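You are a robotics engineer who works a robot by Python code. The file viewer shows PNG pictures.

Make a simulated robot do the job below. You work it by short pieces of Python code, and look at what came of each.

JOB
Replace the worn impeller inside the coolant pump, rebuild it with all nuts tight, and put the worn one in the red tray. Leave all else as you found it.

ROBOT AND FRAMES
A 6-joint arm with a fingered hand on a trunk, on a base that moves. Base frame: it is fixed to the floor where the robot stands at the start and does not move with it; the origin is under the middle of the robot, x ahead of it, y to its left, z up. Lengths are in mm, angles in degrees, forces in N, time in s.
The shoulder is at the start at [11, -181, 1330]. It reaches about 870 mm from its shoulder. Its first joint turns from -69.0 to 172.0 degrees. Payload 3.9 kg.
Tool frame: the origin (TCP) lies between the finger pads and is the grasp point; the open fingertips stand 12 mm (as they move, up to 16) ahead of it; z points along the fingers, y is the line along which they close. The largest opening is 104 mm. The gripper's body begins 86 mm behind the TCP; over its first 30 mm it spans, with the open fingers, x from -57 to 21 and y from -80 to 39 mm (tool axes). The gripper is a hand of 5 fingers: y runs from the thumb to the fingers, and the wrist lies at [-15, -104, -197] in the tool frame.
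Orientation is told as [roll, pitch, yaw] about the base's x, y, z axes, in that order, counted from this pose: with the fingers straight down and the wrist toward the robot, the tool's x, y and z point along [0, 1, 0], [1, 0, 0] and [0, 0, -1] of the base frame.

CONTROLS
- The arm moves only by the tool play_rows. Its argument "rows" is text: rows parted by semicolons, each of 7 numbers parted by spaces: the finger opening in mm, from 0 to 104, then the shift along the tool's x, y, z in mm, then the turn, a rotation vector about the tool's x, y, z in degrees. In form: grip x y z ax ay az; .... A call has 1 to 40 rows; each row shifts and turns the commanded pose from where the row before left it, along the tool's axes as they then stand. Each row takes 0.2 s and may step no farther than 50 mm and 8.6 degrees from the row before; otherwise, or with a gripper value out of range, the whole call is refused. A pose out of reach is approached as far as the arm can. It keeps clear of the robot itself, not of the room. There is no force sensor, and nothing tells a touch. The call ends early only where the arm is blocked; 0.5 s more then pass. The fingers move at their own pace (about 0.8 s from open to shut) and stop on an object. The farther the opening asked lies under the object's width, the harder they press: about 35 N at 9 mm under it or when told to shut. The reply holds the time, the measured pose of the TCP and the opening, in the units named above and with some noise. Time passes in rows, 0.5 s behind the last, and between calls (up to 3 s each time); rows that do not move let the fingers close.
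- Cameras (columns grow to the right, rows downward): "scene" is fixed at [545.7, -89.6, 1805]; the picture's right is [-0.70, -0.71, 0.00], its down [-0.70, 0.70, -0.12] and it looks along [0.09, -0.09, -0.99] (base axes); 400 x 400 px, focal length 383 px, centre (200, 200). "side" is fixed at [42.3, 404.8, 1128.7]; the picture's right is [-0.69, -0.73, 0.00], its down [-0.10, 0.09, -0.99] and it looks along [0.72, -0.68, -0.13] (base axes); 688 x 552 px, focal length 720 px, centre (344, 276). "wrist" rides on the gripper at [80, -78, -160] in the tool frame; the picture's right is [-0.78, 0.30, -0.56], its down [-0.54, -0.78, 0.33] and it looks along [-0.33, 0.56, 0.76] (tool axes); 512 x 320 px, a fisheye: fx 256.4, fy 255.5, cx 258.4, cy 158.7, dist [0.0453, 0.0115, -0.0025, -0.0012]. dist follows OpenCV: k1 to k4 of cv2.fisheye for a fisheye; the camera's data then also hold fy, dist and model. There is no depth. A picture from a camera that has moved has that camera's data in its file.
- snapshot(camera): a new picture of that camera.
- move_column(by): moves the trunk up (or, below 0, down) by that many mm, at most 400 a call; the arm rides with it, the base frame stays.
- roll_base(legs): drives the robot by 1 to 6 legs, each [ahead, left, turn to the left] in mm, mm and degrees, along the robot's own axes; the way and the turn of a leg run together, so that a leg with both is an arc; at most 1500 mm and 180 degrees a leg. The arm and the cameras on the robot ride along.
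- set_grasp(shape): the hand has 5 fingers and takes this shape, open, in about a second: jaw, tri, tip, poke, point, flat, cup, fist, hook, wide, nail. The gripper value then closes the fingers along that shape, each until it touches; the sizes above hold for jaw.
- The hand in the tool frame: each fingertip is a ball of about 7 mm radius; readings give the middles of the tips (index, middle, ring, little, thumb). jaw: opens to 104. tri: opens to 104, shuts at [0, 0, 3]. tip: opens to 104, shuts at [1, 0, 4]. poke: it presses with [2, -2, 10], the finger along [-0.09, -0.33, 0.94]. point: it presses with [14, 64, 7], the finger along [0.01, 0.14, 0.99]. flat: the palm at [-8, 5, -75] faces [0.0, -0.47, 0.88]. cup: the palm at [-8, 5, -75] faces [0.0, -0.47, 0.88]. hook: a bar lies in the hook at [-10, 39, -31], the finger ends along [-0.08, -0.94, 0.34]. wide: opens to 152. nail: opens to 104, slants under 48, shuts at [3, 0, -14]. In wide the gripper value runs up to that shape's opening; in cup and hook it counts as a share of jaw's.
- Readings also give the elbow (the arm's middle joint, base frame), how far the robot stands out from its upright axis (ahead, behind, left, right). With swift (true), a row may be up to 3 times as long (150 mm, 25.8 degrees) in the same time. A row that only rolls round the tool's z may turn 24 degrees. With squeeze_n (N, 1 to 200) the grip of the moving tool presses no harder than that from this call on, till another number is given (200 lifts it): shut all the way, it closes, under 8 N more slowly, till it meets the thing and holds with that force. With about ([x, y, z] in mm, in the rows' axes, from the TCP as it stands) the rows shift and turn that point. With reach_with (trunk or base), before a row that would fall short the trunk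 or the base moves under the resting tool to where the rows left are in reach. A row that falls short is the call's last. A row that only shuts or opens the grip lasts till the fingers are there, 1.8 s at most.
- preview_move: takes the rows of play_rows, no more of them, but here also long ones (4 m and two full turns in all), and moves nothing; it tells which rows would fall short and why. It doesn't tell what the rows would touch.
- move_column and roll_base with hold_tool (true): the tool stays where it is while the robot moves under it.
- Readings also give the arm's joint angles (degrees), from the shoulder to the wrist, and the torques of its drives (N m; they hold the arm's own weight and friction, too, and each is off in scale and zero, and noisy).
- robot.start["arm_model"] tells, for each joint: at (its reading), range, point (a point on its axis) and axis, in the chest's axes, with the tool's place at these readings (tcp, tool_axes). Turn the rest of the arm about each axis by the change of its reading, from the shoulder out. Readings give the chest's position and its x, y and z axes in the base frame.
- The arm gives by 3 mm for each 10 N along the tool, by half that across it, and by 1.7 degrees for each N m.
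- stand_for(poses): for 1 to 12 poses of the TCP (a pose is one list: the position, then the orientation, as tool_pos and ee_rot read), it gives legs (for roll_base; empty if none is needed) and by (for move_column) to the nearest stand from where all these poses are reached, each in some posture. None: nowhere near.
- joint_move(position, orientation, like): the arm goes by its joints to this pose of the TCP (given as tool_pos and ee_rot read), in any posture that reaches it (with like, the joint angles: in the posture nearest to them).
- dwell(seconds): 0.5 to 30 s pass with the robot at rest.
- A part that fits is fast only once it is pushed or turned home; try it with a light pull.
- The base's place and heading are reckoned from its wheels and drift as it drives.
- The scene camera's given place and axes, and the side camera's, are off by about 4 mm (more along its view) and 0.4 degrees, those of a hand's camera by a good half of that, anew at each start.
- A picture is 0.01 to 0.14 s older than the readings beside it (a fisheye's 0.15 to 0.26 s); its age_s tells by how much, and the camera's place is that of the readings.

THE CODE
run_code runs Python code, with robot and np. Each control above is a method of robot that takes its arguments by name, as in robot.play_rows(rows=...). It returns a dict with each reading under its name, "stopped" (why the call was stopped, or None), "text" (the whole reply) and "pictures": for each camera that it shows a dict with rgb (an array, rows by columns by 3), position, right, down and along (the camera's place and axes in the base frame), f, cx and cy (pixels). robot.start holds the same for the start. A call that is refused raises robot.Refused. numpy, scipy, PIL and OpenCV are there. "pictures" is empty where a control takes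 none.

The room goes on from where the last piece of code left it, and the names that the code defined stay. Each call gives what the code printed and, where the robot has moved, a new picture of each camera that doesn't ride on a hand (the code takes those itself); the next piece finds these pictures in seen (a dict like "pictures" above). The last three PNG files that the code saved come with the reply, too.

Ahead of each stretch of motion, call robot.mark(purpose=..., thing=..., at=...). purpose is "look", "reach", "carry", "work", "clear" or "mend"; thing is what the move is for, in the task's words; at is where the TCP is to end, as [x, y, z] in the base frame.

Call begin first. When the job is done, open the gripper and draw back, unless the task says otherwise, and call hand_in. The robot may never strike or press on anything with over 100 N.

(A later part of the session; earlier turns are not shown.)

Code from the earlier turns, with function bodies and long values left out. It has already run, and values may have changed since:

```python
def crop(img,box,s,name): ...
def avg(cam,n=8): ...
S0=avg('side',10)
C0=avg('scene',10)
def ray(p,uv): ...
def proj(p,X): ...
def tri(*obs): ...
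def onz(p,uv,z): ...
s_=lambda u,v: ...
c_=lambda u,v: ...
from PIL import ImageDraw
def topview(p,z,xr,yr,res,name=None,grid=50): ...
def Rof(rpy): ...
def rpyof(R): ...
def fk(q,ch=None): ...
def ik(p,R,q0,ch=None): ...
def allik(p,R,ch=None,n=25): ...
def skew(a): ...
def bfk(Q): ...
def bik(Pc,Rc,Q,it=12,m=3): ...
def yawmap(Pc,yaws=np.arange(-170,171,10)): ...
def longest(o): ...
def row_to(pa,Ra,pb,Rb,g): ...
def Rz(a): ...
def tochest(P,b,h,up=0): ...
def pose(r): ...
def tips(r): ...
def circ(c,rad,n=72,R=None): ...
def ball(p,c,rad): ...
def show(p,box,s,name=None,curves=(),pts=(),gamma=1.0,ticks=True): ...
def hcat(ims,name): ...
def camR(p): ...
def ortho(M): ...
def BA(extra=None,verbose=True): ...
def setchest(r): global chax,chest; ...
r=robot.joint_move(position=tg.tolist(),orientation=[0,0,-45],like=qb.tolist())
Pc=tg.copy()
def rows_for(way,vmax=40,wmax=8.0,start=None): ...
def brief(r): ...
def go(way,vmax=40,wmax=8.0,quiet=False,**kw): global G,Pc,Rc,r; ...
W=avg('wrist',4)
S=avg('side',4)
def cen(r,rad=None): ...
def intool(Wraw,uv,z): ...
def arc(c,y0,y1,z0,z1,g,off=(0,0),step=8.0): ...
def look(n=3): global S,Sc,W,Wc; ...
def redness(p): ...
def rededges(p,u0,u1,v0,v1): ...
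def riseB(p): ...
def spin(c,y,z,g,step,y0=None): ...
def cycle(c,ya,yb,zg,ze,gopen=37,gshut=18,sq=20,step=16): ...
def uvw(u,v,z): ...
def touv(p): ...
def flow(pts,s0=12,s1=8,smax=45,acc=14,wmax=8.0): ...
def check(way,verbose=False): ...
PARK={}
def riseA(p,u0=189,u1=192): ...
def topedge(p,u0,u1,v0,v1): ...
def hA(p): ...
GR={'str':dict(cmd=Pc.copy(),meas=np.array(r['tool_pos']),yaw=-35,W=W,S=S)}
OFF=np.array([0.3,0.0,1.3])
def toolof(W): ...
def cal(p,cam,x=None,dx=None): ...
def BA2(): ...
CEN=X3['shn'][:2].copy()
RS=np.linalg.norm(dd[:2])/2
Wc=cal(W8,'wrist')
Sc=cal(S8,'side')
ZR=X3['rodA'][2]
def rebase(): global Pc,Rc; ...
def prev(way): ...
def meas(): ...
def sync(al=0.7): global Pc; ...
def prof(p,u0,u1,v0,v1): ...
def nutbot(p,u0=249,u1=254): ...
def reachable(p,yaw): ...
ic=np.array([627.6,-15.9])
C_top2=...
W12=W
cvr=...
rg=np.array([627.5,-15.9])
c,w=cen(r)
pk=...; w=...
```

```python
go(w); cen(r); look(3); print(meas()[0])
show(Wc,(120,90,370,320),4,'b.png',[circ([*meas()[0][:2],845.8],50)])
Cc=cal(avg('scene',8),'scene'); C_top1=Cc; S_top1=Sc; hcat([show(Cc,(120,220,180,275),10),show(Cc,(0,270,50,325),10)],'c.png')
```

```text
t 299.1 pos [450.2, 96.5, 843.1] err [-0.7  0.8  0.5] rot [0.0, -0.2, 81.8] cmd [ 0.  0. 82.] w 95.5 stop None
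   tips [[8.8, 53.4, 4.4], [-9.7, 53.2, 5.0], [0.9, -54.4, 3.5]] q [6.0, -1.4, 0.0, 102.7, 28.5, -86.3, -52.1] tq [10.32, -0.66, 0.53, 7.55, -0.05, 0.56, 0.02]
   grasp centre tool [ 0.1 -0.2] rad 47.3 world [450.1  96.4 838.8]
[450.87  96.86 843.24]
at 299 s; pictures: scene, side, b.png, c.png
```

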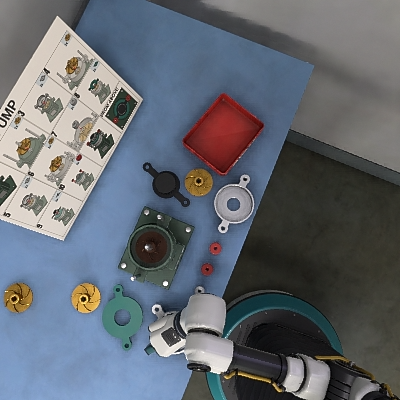

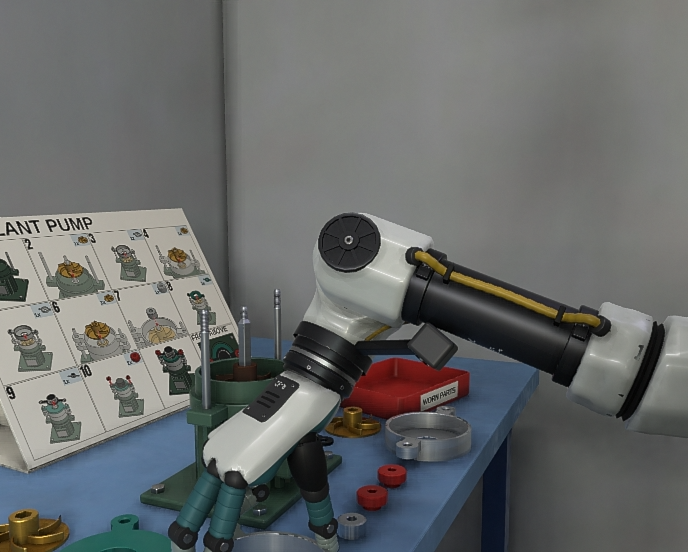

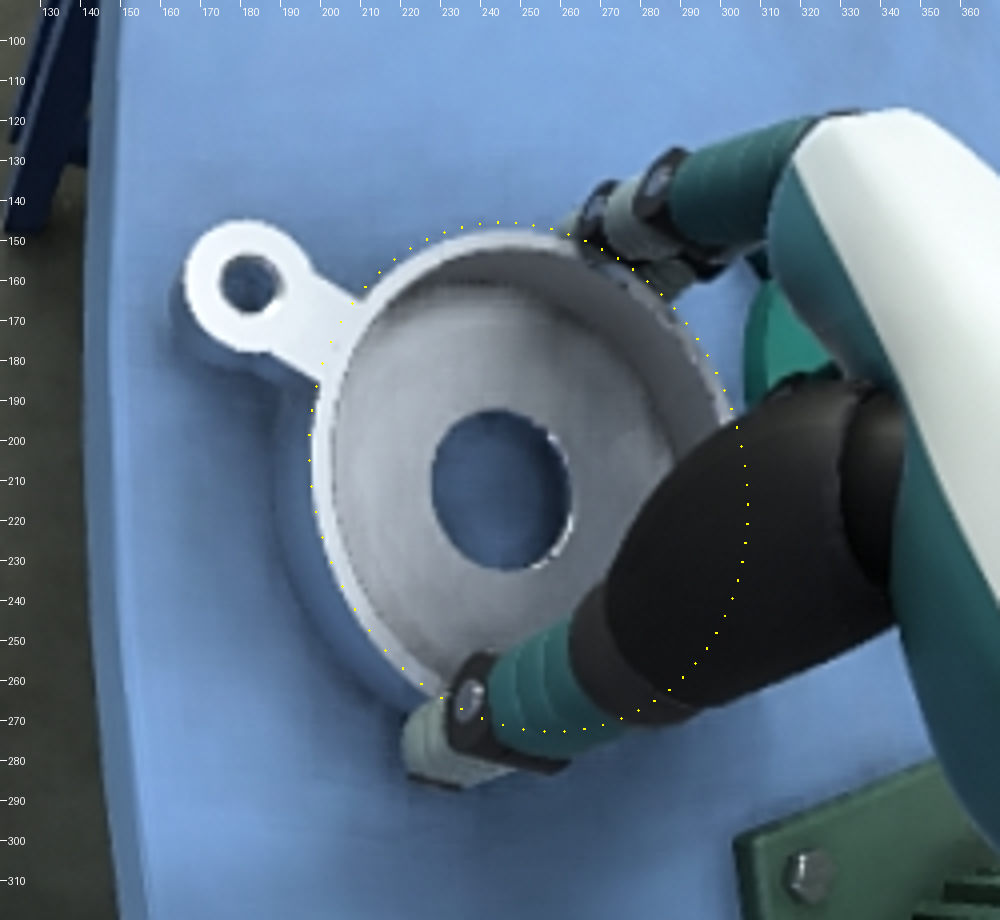

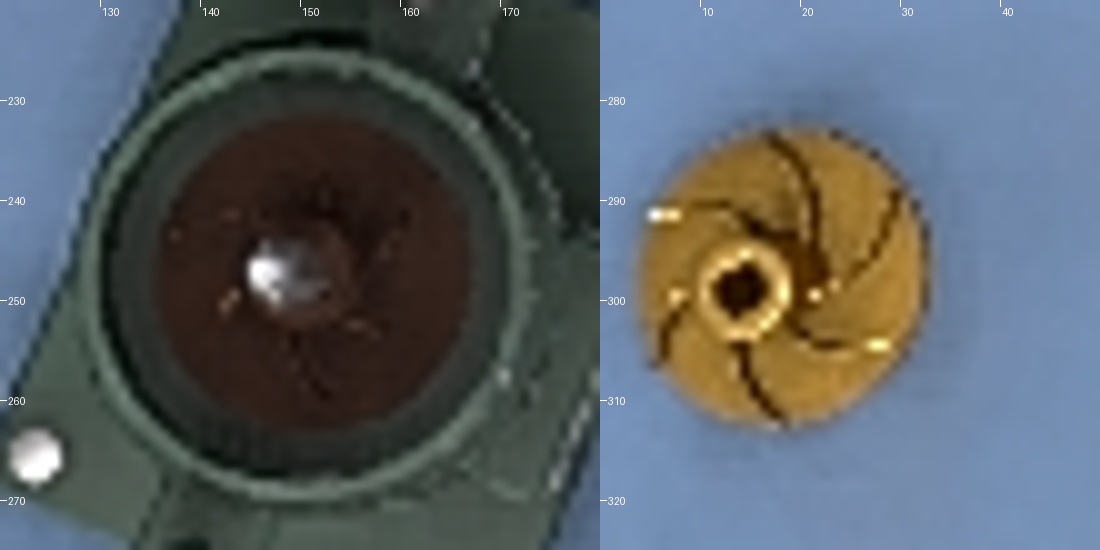

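```python
robot.mark(purpose='clear',thing='lower stage ring',at=(Pc+[0,0,30]).tolist())
go([(Pc,82,104,1),(Pc,82,104,1)]); look(4); PARK['ring1']=dict(cmd=Pc.copy(),meas=Wc['tool'][0],yaw=82,W=W); print(PARK['ring1']['meas'])
w=flow([(Pc+[0,0,30],82,104),(uvw(-120,166,950),76,80),(uvw(-85,115,1035),55,48),(uvw(-20,28,1046),20,38),([*ic,1020],8,38),([*ic,968],8,38)],s0=8,s1=7)
w+=[(w[-1][0],8,38,2)]
if check(w) and prev(w):
    robot.mark(purpose='reach',thing='worn impeller',at=[628,-16,941])
    go(w); look(6); tp,tR=Wc['tool']; print(tp)
    cvs=[circ([*CEN,943.7],11.8,36),circ([*CEN,1004.6],3,16),circ([*CEN,921.5],36)]
    show(Wc,(170,150,310,280),7,'b.png',cvs,gamma=0.7)
    show(Sc,(170,240,320,410),6,'a.png',cvs[:1])
```

```text
t 301.5 pos [450.2, 96.5, 842.8] err [-0.7  0.8  0.2] rot [0.0, -0.2, 81.8] cmd [ 0.  0. 82.] w 97.1 stop None
   tips [[9.2, 57.2, 2.7], [-8.8, 57.7, 3.2], [-0.9, -58.7, 1.2]] q [6.0, -1.4, 0.0, 102.6, 28.5, -86.2, -52.1] tq [9.59, 0.62, -0.34, 7.16, -0.14, 0.36, 0.02]
[450.73  96.76 843.92]
check rows 16 err 0.0 sv 61 qmin [   6.   -1.   97.   -1. -106.  -51.] qmax [ 26.  11. 123.  30. -83.  17.] elbow zmin [ 153.  -95. 1004.]
preview: every row is in reach
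t 306.8 pos [628.4, -14.1, 968.3] err [0.8 1.8 0.3] rot [-0.2, 0.1, 7.8] cmd [0. 0. 8.] w 38.6 stop None
   tips [[9.4, 26.1, 4.8], [-9.5, 26.3, 3.9], [-0.4, -26.5, 2.8]] q [21.8, 8.5, 0.0, 97.3, -2.8, -83.7, 16.8] tq [12.39, 2.69, 0.17, 6.98, -0.97, 0.62, 0.02]
[628.32 -14.82 968.65]
at 307 s; pictures: scene, side, b.png, a.png
```

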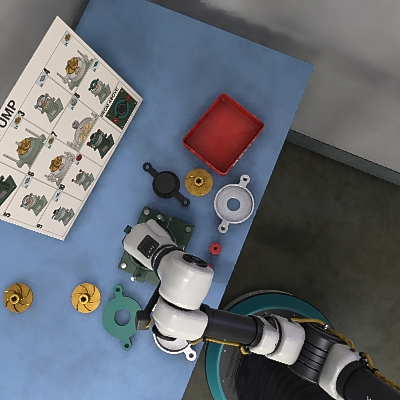

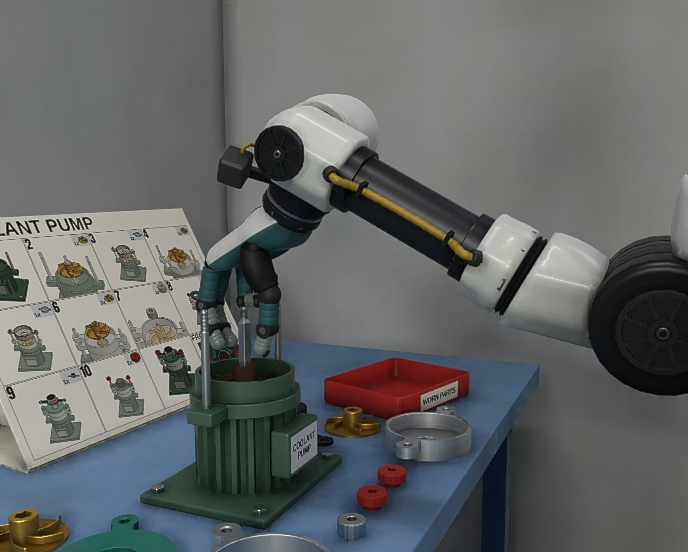

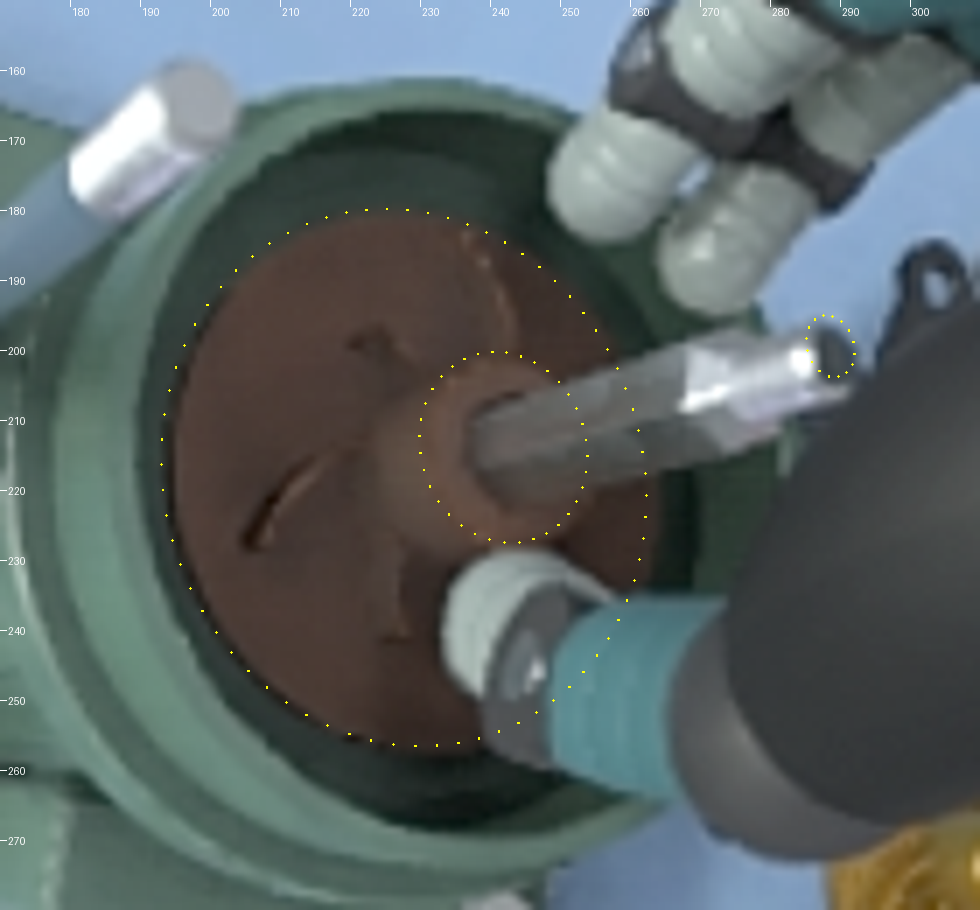

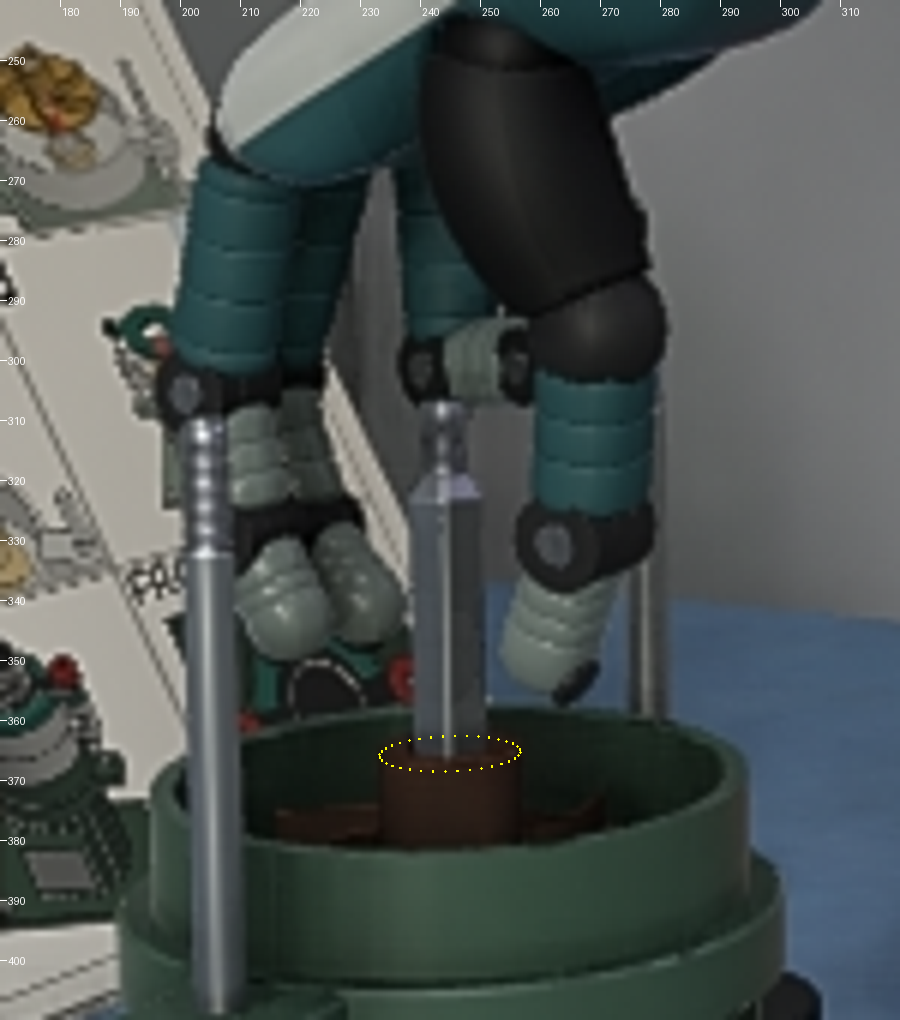

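```python
W14=W; sync(0.7)
go([([*ic,954],8,36,1),([*ic,940.2],8,35,2),([*ic,940.2],8,14,1)],squeeze_n=14); c,w=cen(r); look(3)
GR['imp1']=dict(cmd=Pc.copy(),meas=Wc['tool'][0],yaw=8,W=W,S=S); print(Wc['tool'][0])
show(Sc,(170,260,320,410),5,'c.png')
if np.abs(c).max()<2.8:
    robot.mark(purpose='carry',thing='worn impeller to the red tray',at=[706,-335,846])
    go([([*ic,z],8,14,1) for z in (943,949,959,972,987,1003,1019,1034,1046,1052)]); cen(r); look(3); print(Wc['tool'][0])
    show(Sc,(180,230,310,410),6,'a.png')
    tr=[tri((cal(S0,'side'),a_),(cal(C0,'scene'),b_))[0] for a_,b_ in [((310+66/4.5,340+178/4.5),(170+78/6,50+553/6)),((310+405/4.5,340+257/4.5),(170+317/6,50+753/6)),((310+716/4.5,340+143/4.5),(170+563/6,50+455/6)),((310+385/4.5,340+79/4.5),(170+322/6,50+260/6))]]
    print(np.array(tr),np.mean(tr,0))
    pk=np.array([706,-335,846.0])
    w=flow([([648,-120,1052],6,14),([688,-270,990],2,14),([706,-333,905],0,14),(pk+[0,0,8],0,14)],s0=12,s1=7,smax=42)+[(pk,0,14,2),(pk,0,14,1)]
    check(w); prev(w)
```

```text
sync [ 0.6  1.5 -0.9]
t 309.1 pos [629.0, -17.6, 943.9] err [ 1.4 -1.7  3.7] rot [-0.2, 0.1, 7.8] cmd [0. 0. 8.] w 16.0 stop None
   tips [[8.7, 13.7, 3.7], [-8.7, 13.8, 3.4], [1.2, -16.5, 3.0]] q [20.0, 8.7, 0.0, 94.7, -2.7, -79.3, 17.3] tq [13.59, 3.45, 0.11, 6.71, -1.14, 0.65, 0.02]
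   grasp centre tool [-0.1 -0.2] rad 9.4 world [628.9 -17.7 940.5]
[628.63 -16.76 942.57]
t 311.6 pos [628.6, -16.1, 1054.0] err [ 1.  -0.2  2. ] rot [-0.2, 0.1, 7.8] cmd [0. 0. 8.] w 17.5 stop None
   tips [[8.6, 14.3, 2.8], [-8.7, 13.8, 3.4], [0.0, -17.2, 2.1]] q [29.4, 9.8, 0.0, 103.5, -1.3, -97.4, 15.3] tq [14.81, 3.26, 0.35, 5.84, -0.89, 0.84, 0.06]
   grasp centre tool [ 0.4 -0.4] rad 9.8 world [ 628.2  -15.8 1051.2]
[ 628.29  -16.27 1054.12]
[[ 768.13 -252.03  854.38]
 [ 635.85 -261.63  856.56]
 [ 652.01 -428.43  855.18]
 [ 786.01 -418.26  853.77]] [ 710.5  -340.09  854.97]
check rows 15 err 0.0 sv 47 qmin [ 12.  15.  49.   4. -97.  -0.] qmax [ 28.  53. 106.  40. -44.  28.] elbow zmin [ 291. -125. 1058.]
preview: every row is in reach
at 312 s; pictures: scene, side, c.png, a.png
```

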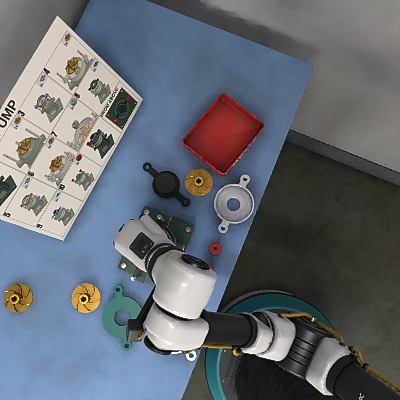

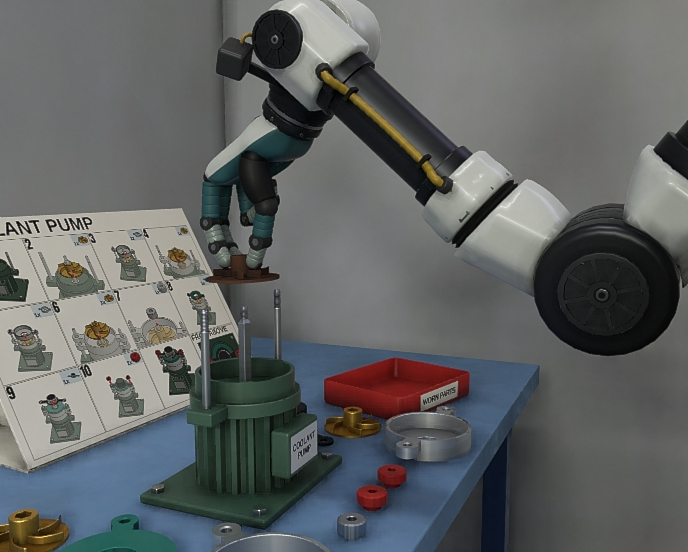

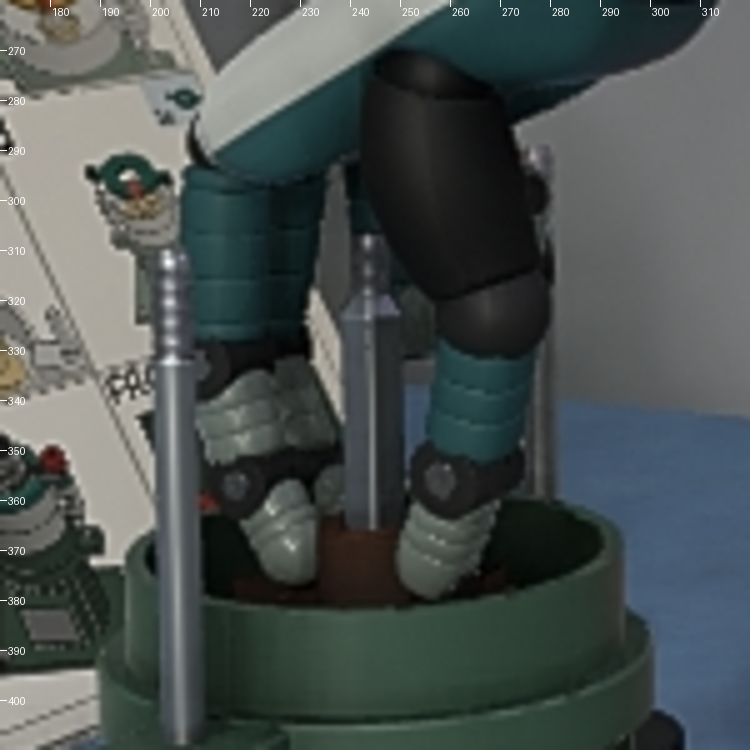

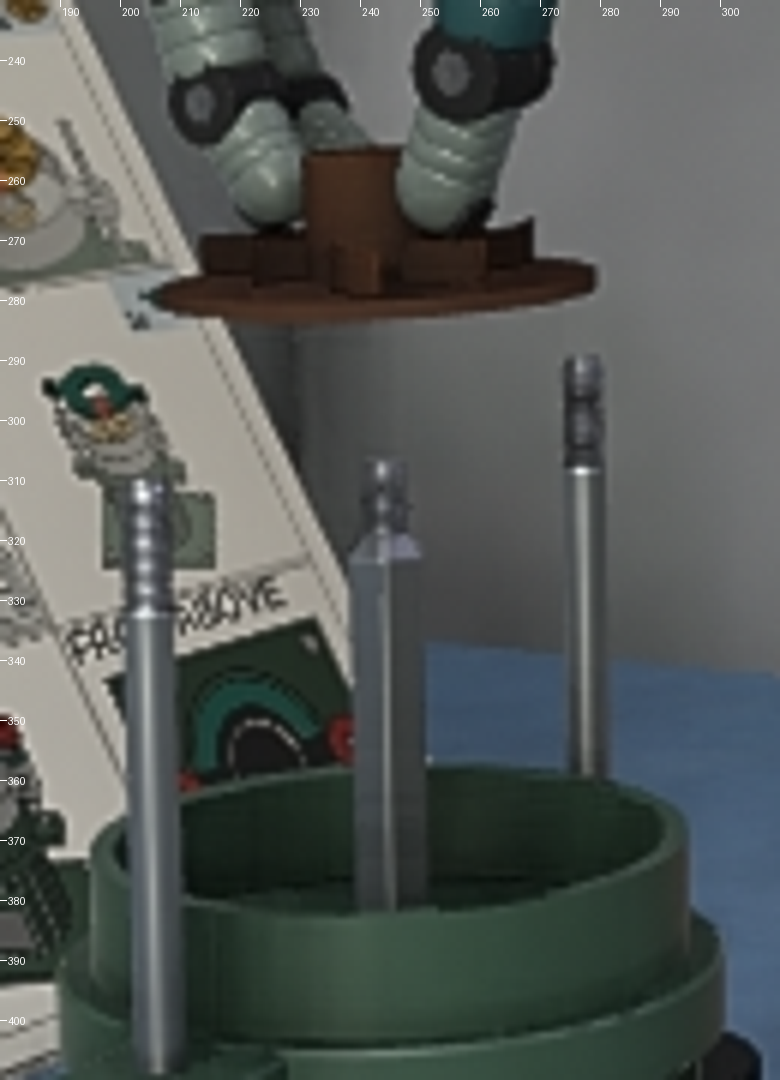

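```python
go(w); cen(r); look(3); print(meas()[0])
u,v=proj(Sc,pk); show(Sc,(u-85,v-70,u+85,v+50),6,'a.png',[circ([*meas()[0][:2],823],36)])
show(Wc,(140,110,350,300),4,'b.png',[circ([*meas()[0][:2],826],36)],gamma=0.8)
Cc=cal(avg('scene',8),'scene'); C_empty=Cc; hcat([show(Cc,(120,220,180,275),10,gamma=0.7)],'c.png')
```

```text
t 315.3 pos [703.7, -335.7, 847.1] err [-2.3 -0.7  1.1] rot [0.0, 0.1, -0.3] cmd [0. 0. 0.] w 16.3 stop None
   tips [[9.4, 13.2, 3.7], [-8.1, 14.1, 3.8], [0.1, -17.3, 2.8]] q [20.9, 41.9, 0.0, 53.2, 36.7, -45.3, 3.4] tq [11.31, 14.39, 0.31, 6.3, -1.01, 0.81, 0.09]
   grasp centre tool [-0.1 -0.6] rad 9.7 world [ 703.1 -335.8  843.7]
[ 703.78 -335.99  847.51]
at 315 s; pictures: scene, side, a.png, b.png, c.png
```

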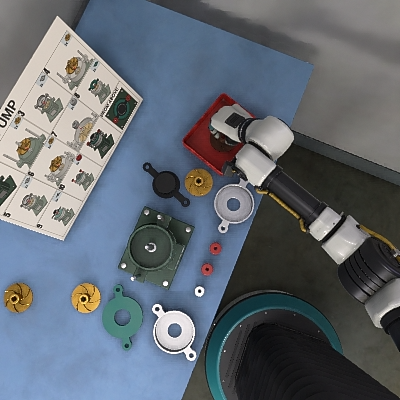

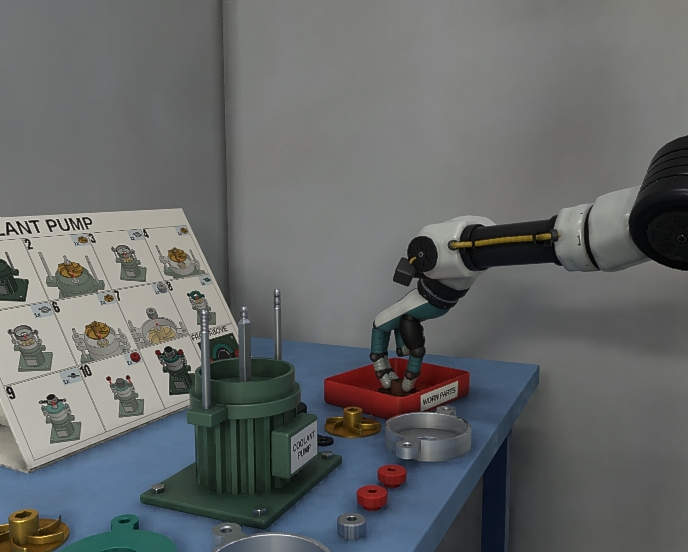

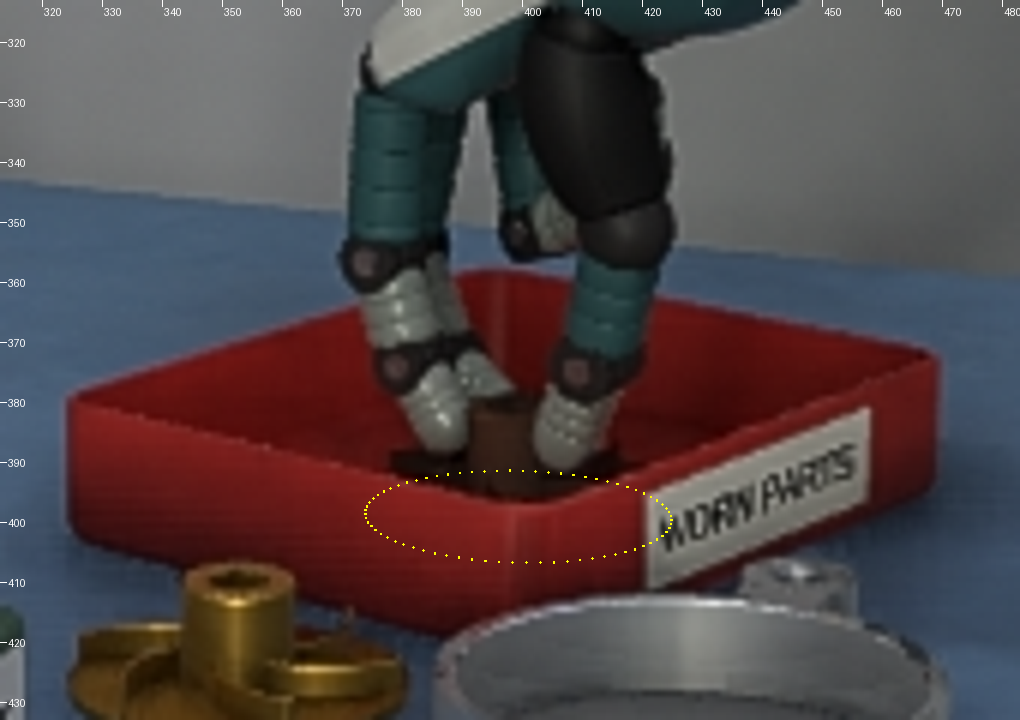

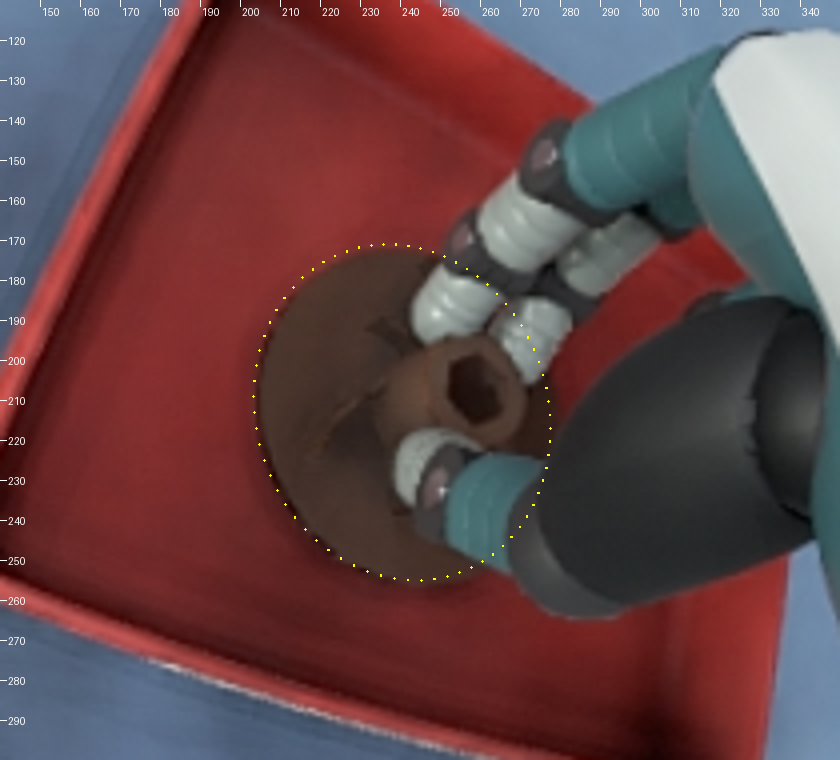

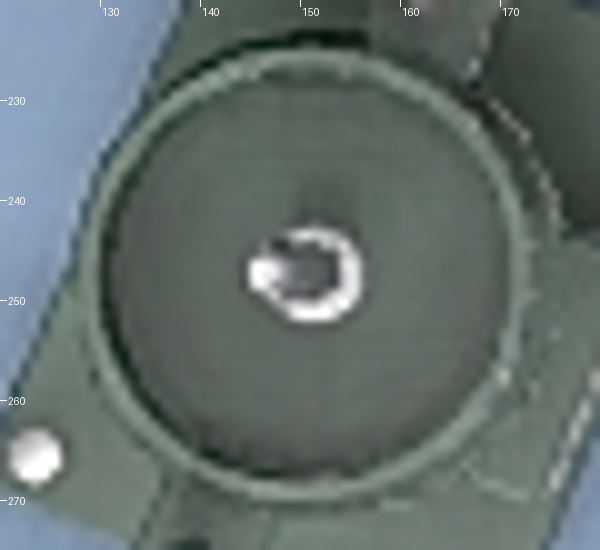

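```python
Cs=cal(avg('scene',12),'scene')
sp=onz(Cs,(14.4,298.9),845.8); print('hub top',sp, 'disc',onz(Cs,(18.5,297.9),823.5))
def tv(p,c,z,R=42,res=0.14,gamma=1):
    im=topview(p,z,(c[0]-R,c[0]+R),(c[1]-R,c[1]+R),res,grid=0); d=ImageDraw.Draw(im); m=R/res
    for a_ in range(0,360,10):
        s_n,c_s=np.sin(np.radians(a_)),np.cos(np.radians(a_)); d.line([m-38/res*s_n,m-38/res*c_s,m-40/res*s_n,m-40/res*c_s],fill='white')
        if a_%30==0: d.text((m-40.5/res*s_n-8,m-40.5/res*c_s-5),str(a_),fill='yellow')
    return im
hcat([tv(Cs,sp,829),tv(cal(C_top2,'scene'),CEN,952)],'a.png')
hcat([tv(cal(W12,'wrist'),CEN,953.5),tv(cal(W12,'wrist'),CEN,968.7,R=15,res=0.05)],'b.png')
SG=-1
for h in (70,76,82,88):
    G_=tochest([[sp[0],sp[1],844],[sp[0],sp[1],1030]],(10,33.3),h); yaws,ok,QQ=yawmap(G_,np.arange(-140,41,5))
    print(h,G_[0].round(0),[(yaws[longest(o)[1]]+h,yaws[longest(o)[2]]+h) for o in ok],[QQ[0,np.argmin(abs(yaws+h-y))].round(0) for y in (0,25,50)])
```

```text
hub top [781.79 313.67 845.8 ] disc [781.83 314.27 823.5 ]
70 [ 558. -626. -484.] [(np.int64(-70), np.int64(-70)), (np.int64(-30), np.int64(75))] [array([0., 0., 0., 0., 0., 0.]), array([0., 0., 0., 0., 0., 0.]), array([0., 0., 0., 0., 0., 0.])]
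76 [ 489. -677. -484.] [(np.int64(16), np.int64(36)), (np.int64(-39), np.int64(81))] [array([0., 0., 0., 0., 0., 0.]), array([ 36.,  38.,  27.,  17., -38.,  24.]), array([0., 0., 0., 0., 0., 0.])]
82 [ 416. -721. -484.] [(np.int64(-3), np.int64(47)), (np.int64(-43), np.int64(32))] [array([ 30.,  41.,  30.,   3., -48.,  61.]), array([ 21.,  46.,  40.,  26., -41.,  31.]), array([0., 0., 0., 0., 0., 0.])]
88 [ 338. -758. -484.] [(np.int64(-12), np.int64(53)), (np.int64(-52), np.int64(-12))] [array([ 17.,  47.,  38.,  11., -53.,  71.]), array([  5.,  52.,  48.,  29., -40.,  47.]), array([  6.,  57.,  43.,  62., -34.,  -0.])]
at 315 s; pictures: a.png, b.png
```

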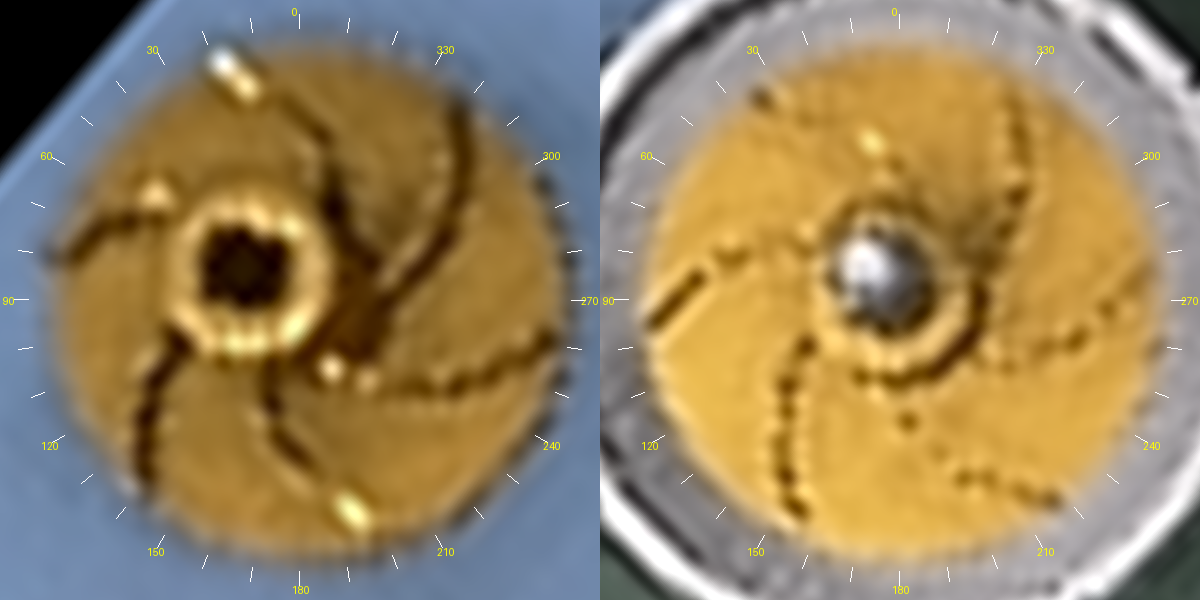

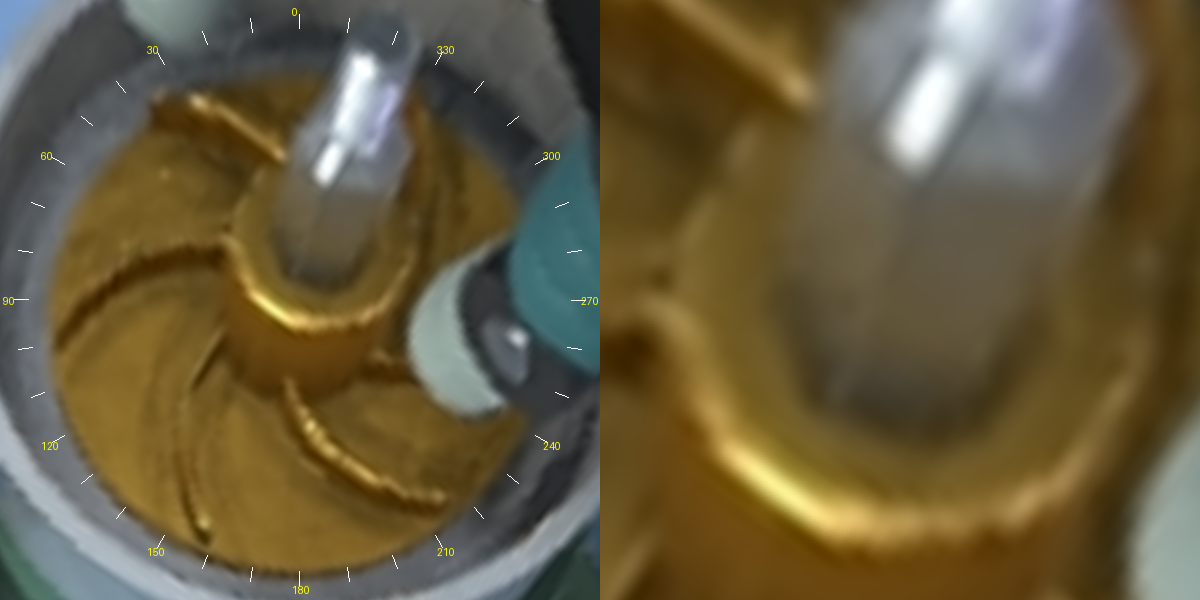

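```python
p0=Pc+[0,0,-1.0]
robot.mark(purpose='clear',thing='worn impeller in the red tray',at=(p0+[0,0,60]).tolist())
go([(p0,0,14,1),(p0,0,36,1)]); look(2); sync(0.8)
BASE0=np.array(r['robot x, y, heading']); print(BASE0)
bt=np.array([55,50.]); ht=64.0
rel=Rz(-ht)[:2,:2]@(sp[:2]-bt); pre=np.r_[BASE0[:2]+Rz(BASE0[2])[:2,:2]@(rel+[-8,6]),1035]; ypre=44.6-(ht-BASE0[2]); print(pre,ypre)
w=flow([(Pc+[0,0,45],0,38),([718,-300,965],3,38),(pre,ypre,38)],s0=10,s1=14)
if check(w) and prev(w):
    robot.mark(purpose='reach',thing='new impeller',at=[782,314,844])
    go(w)
    th=ht-BASE0[2]; d=Rz(-BASE0[2]-th/2)[:2,:2]@(bt-BASE0[:2])/np.sinc(th/360)
    r=robot.roll_base(legs=[[float(d[0]),float(d[1]),float(th)]]); print(r['text'])
```

```text
t 317.0 pos [704.0, -336.9, 847.0] err [-2.  -1.9  2. ] rot [0.0, 0.0, -0.3] cmd [0. 0. 0.] w 35.3 stop None
   tips [[8.9, 24.1, 3.4], [-8.8, 25.4, 4.3], [-0.1, -26.1, 3.0]] q [21.3, 41.8, 0.0, 52.4, 36.9, -45.0, 2.9] tq [11.09, 13.44, 0.05, 5.27, -0.81, 0.63, 0.05]
sync [-1.9 -1.4  0.6]
[10.  33.3 25.9]
[ 734.81 -205.76 1035.  ] 6.5
check rows 8 err 0.0 sv 52 qmin [ 18.  39.  54.  28. -77.   3.] qmax [ 33.  48.  77.  39. -46.  11.] elbow zmin [ 299. -281. 1114.]
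preview: every row is in reach
t 319.1 pos [734.8, -205.1, 1036.1] err [-0.   0.7  1.1] rot [-0.2, 0.1, 6.0] cmd [0.  0.  6.5] w 37.3 stop None
   tips [[9.2, 26.2, 4.3], [-8.7, 25.4, 4.0], [-0.2, -27.2, 2.4]] q [33.0, 38.7, 0.0, 78.7, 27.3, -77.6, 11.4] tq [14.3, 10.15, 0.72, 5.6, -0.78, 0.73, -0.1]
time: 321.4
tool_pos: [774.1, 300.8, 1036.1]
ee_rot: [-0.1, 0.0, 43.5]
width: 37.3
shape: tri
fingertips: [[9.2, 26.2, 4.3], [-8.7, 25.4, 4.0], [-25.0, -6.6, -55.8], [-36.5, -8.2, -61.2], [-0.2, -27.2, 2.4]]
joint angles: [33.1, 38.7, 0.0, 78.6, 27.3, -77.5, 11.3]
joint torques: [14.17, 9.95, 0.16, 5.42, -1.02, 0.68, -0.13]
elbow: [478.0, 32.6, 1132.0]
trunk travel left (down, up): [-432.0, 25.0]
robot x, y, heading: [54.7, 51.5, 63.6]
stands out: [609.0, 319.0, 284.0, 597.0]
chest position: [43.9, 19.2, 1328.7]
chest axes: [[0.4483, 0.8939, -0.0028], [-0.8939, 0.4483, 0.0039], [0.0047, 0.0008, 1.0]]
at 321 s; pictures: scene, side
```

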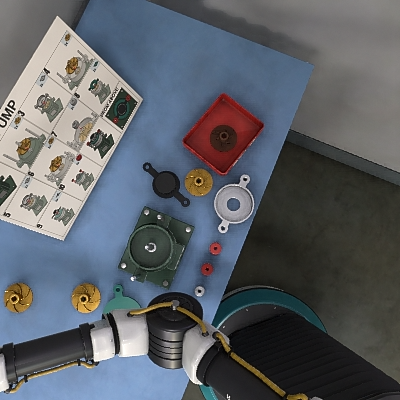

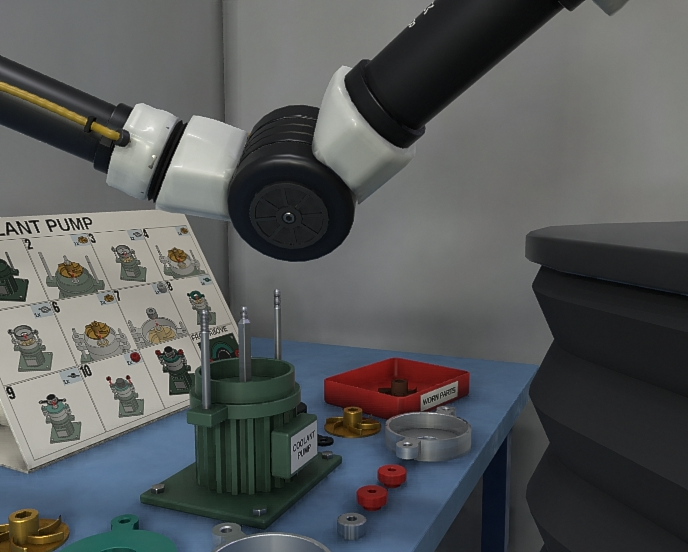

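```python
look(3); tp,tR=meas(); Pc=tp-OFF; Rc=Rof([0,0,43.8]); print(tp,rpyof(tR))
W.pop('tool',None); W.pop('cmd'); Wc=cal(W,'wrist')
show(Wc,(0,0,512,320),2.4,'c.png',[circ([*sp[:2],823.5],36)],ticks=False)
w=flow([([780,311,960],44.6,38),([*sp[:2],868],44.6,38)],s0=14,s1=7); w+=[(w[-1][0],44.6,38,2)]
if check(w) and prev(w):
    go(w); look(6); tp,tR=Wc['tool']; print(tp,rpyof(tR))
    cvs=[circ([*sp[:2],845.8],11.8,36),circ([*sp[:2],823.8],36)]
    show(Wc,(180,160,290,270),9,'b.png',cvs)
    hcat([tv(Wc,sp,830.6),tv(Wc,sp,845.8,R=15,res=0.05)],'a.png')
    print(check([([*sp[:2],843],44.6,38)]))
```

```text
[ 773.87  301.47 1035.85] [-0.11  0.05 43.51]
check rows 7 err 0.0 sv 54 qmin [ 33.  29.  47.  24. -74.  -1.] qmax [ 36.  38.  75.  27. -49.   9.] elbow zmin [ 454.   60. 1110.]
preview: every row is in reach
t 323.1 pos [783.5, 313.4, 869.0] err [ 1.7 -0.3  1. ] rot [0.0, 0.0, 43.9] cmd [ 0.   0.  44.6] w 37.3 stop None
   tips [[9.2, 26.2, 4.3], [-8.7, 25.4, 4.0], [-0.2, -27.2, 2.4]] q [34.6, 29.3, 0.0, 49.4, 23.0, -50.8, 1.1] tq [14.96, 8.59, 0.49, 6.52, -1.03, 0.71, 0.08]
[783.49 313.53 869.53] [-0.01  0.05 43.91]
check rows 1 err 0.0 sv 43 qmin [ 38.  28.  40.  25. -44.  -4.] qmax [ 38.  28.  40.  25. -44.  -4.] elbow zmin [ 449.   87. 1116.]
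True
at 323 s; pictures: scene, side, c.png, b.png, a.png
```

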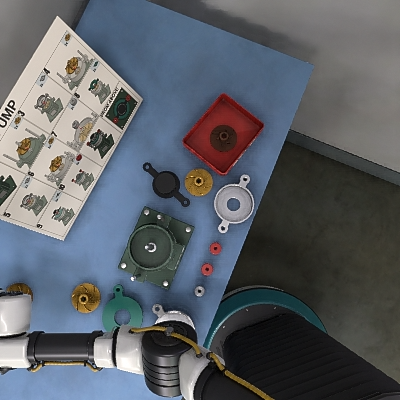

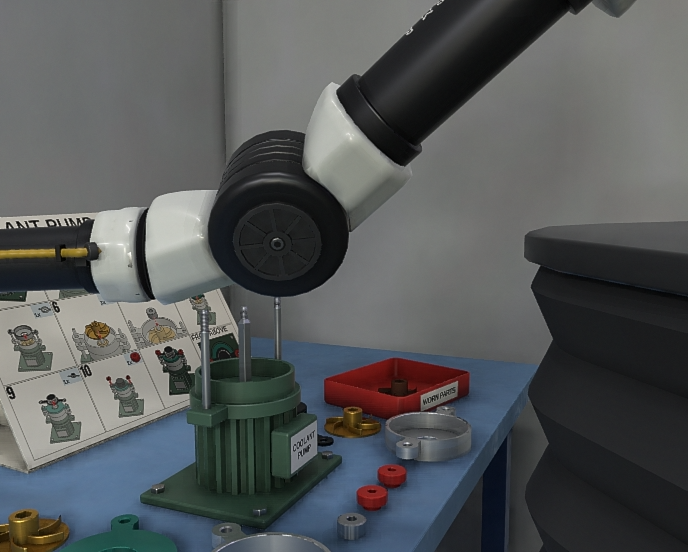

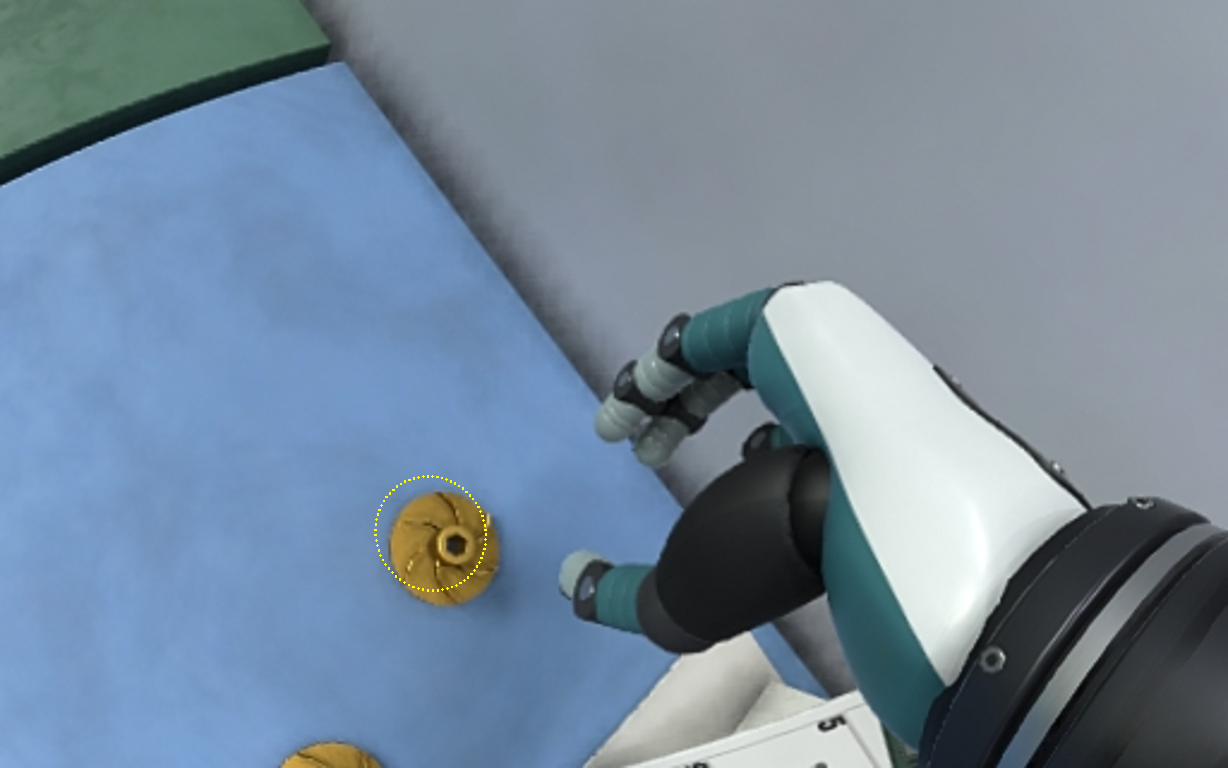

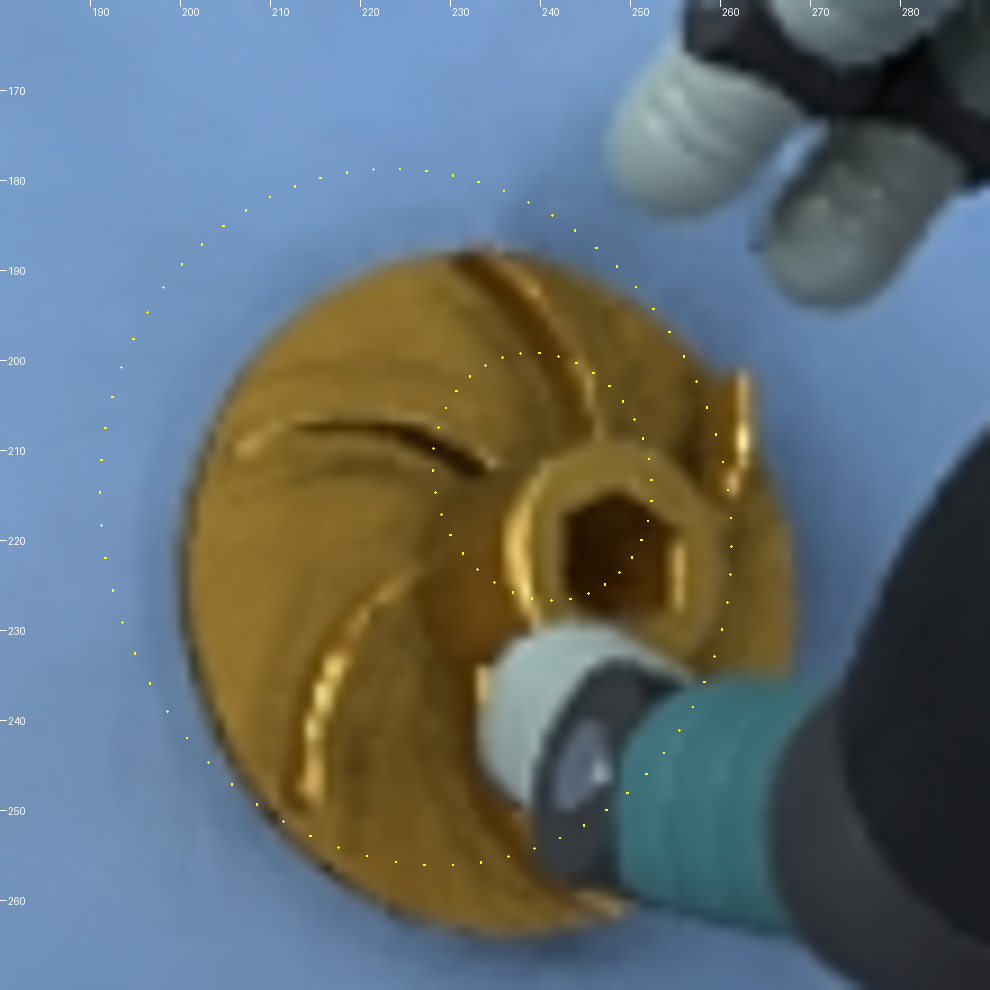

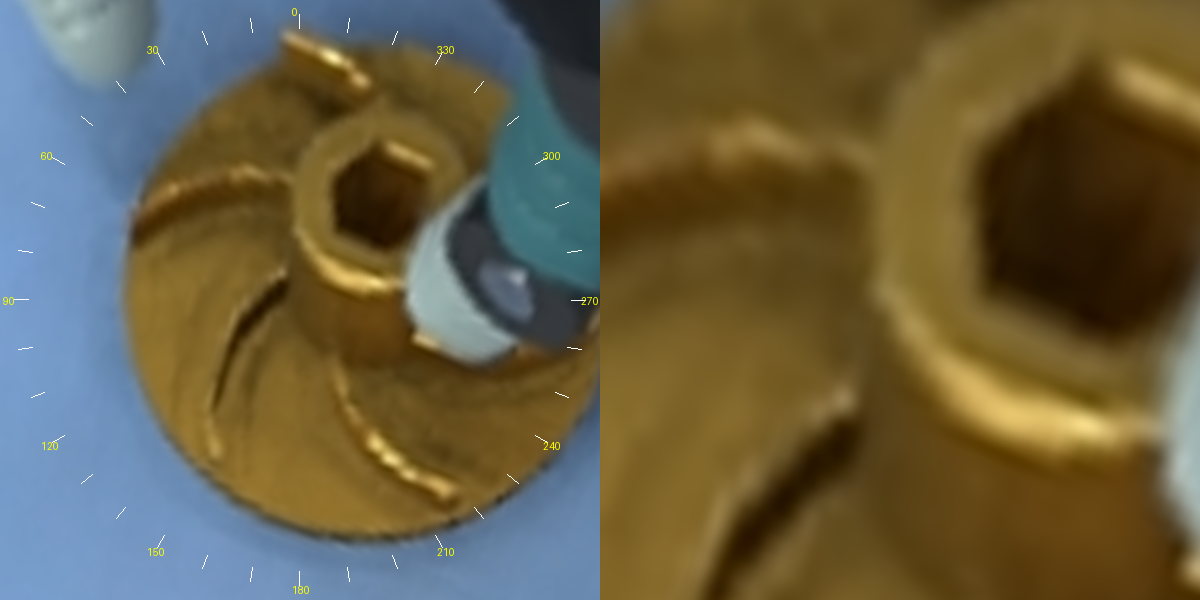

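```python
W15=W; sync(0.8)
sp2=np.array([786.7,303.7]); g=sp2-OFF[:2]
go([([*g,861],44.6,37,2),([*g,842.0],44.6,35,3),([*g,842.0],44.6,14,1)],squeeze_n=14); c,w=cen(r); look(5); print(Wc['tool'][0],rpyof(Wc['tool'][1]))
cvs=[circ([*sp2,845.8],11.8,36),circ([*sp2,823.8],36)]
show(Wc,(180,150,310,270),7,'b.png',cvs)
Wk=cal(PARK['imp3']['W'],'wrist'); c3=onz(Wk,(180+472/6,150+323/6),845.8); print(c3)
hcat([tv(Wk,c3,830.6),tv(Wk,c3,845.8,R=15,res=0.05)],'a.png')
hcat([tv(Wc,sp2,830.6),tv(Wc,sp2,845.8,R=15,res=0.05)],'c.png')
```

```text
sync [ 2.  -0.2  0.3]
t 326.5 pos [785.4, 304.3, 843.6] err [-1.   0.6  1.6] rot [0.0, 0.0, 43.9] cmd [ 0.   0.  44.6] w 16.1 stop None
   tips [[8.5, 12.7, 4.2], [-10.3, 15.7, 4.2], [-0.6, -15.4, 3.0]] q [35.5, 29.0, 0.0, 42.9, 24.5, -45.7, -2.0] tq [15.39, 10.19, 0.84, 6.64, -0.91, 0.83, 0.02]
   grasp centre tool [-3.   0.9] rad 9.5 world [788.1 302.8 839.8]
[786.29 303.54 843.37] [ 0.01  0.06 43.91]
[662.19 195.28 845.8 ]
at 327 s; pictures: scene, side, b.png, a.png, c.png
```

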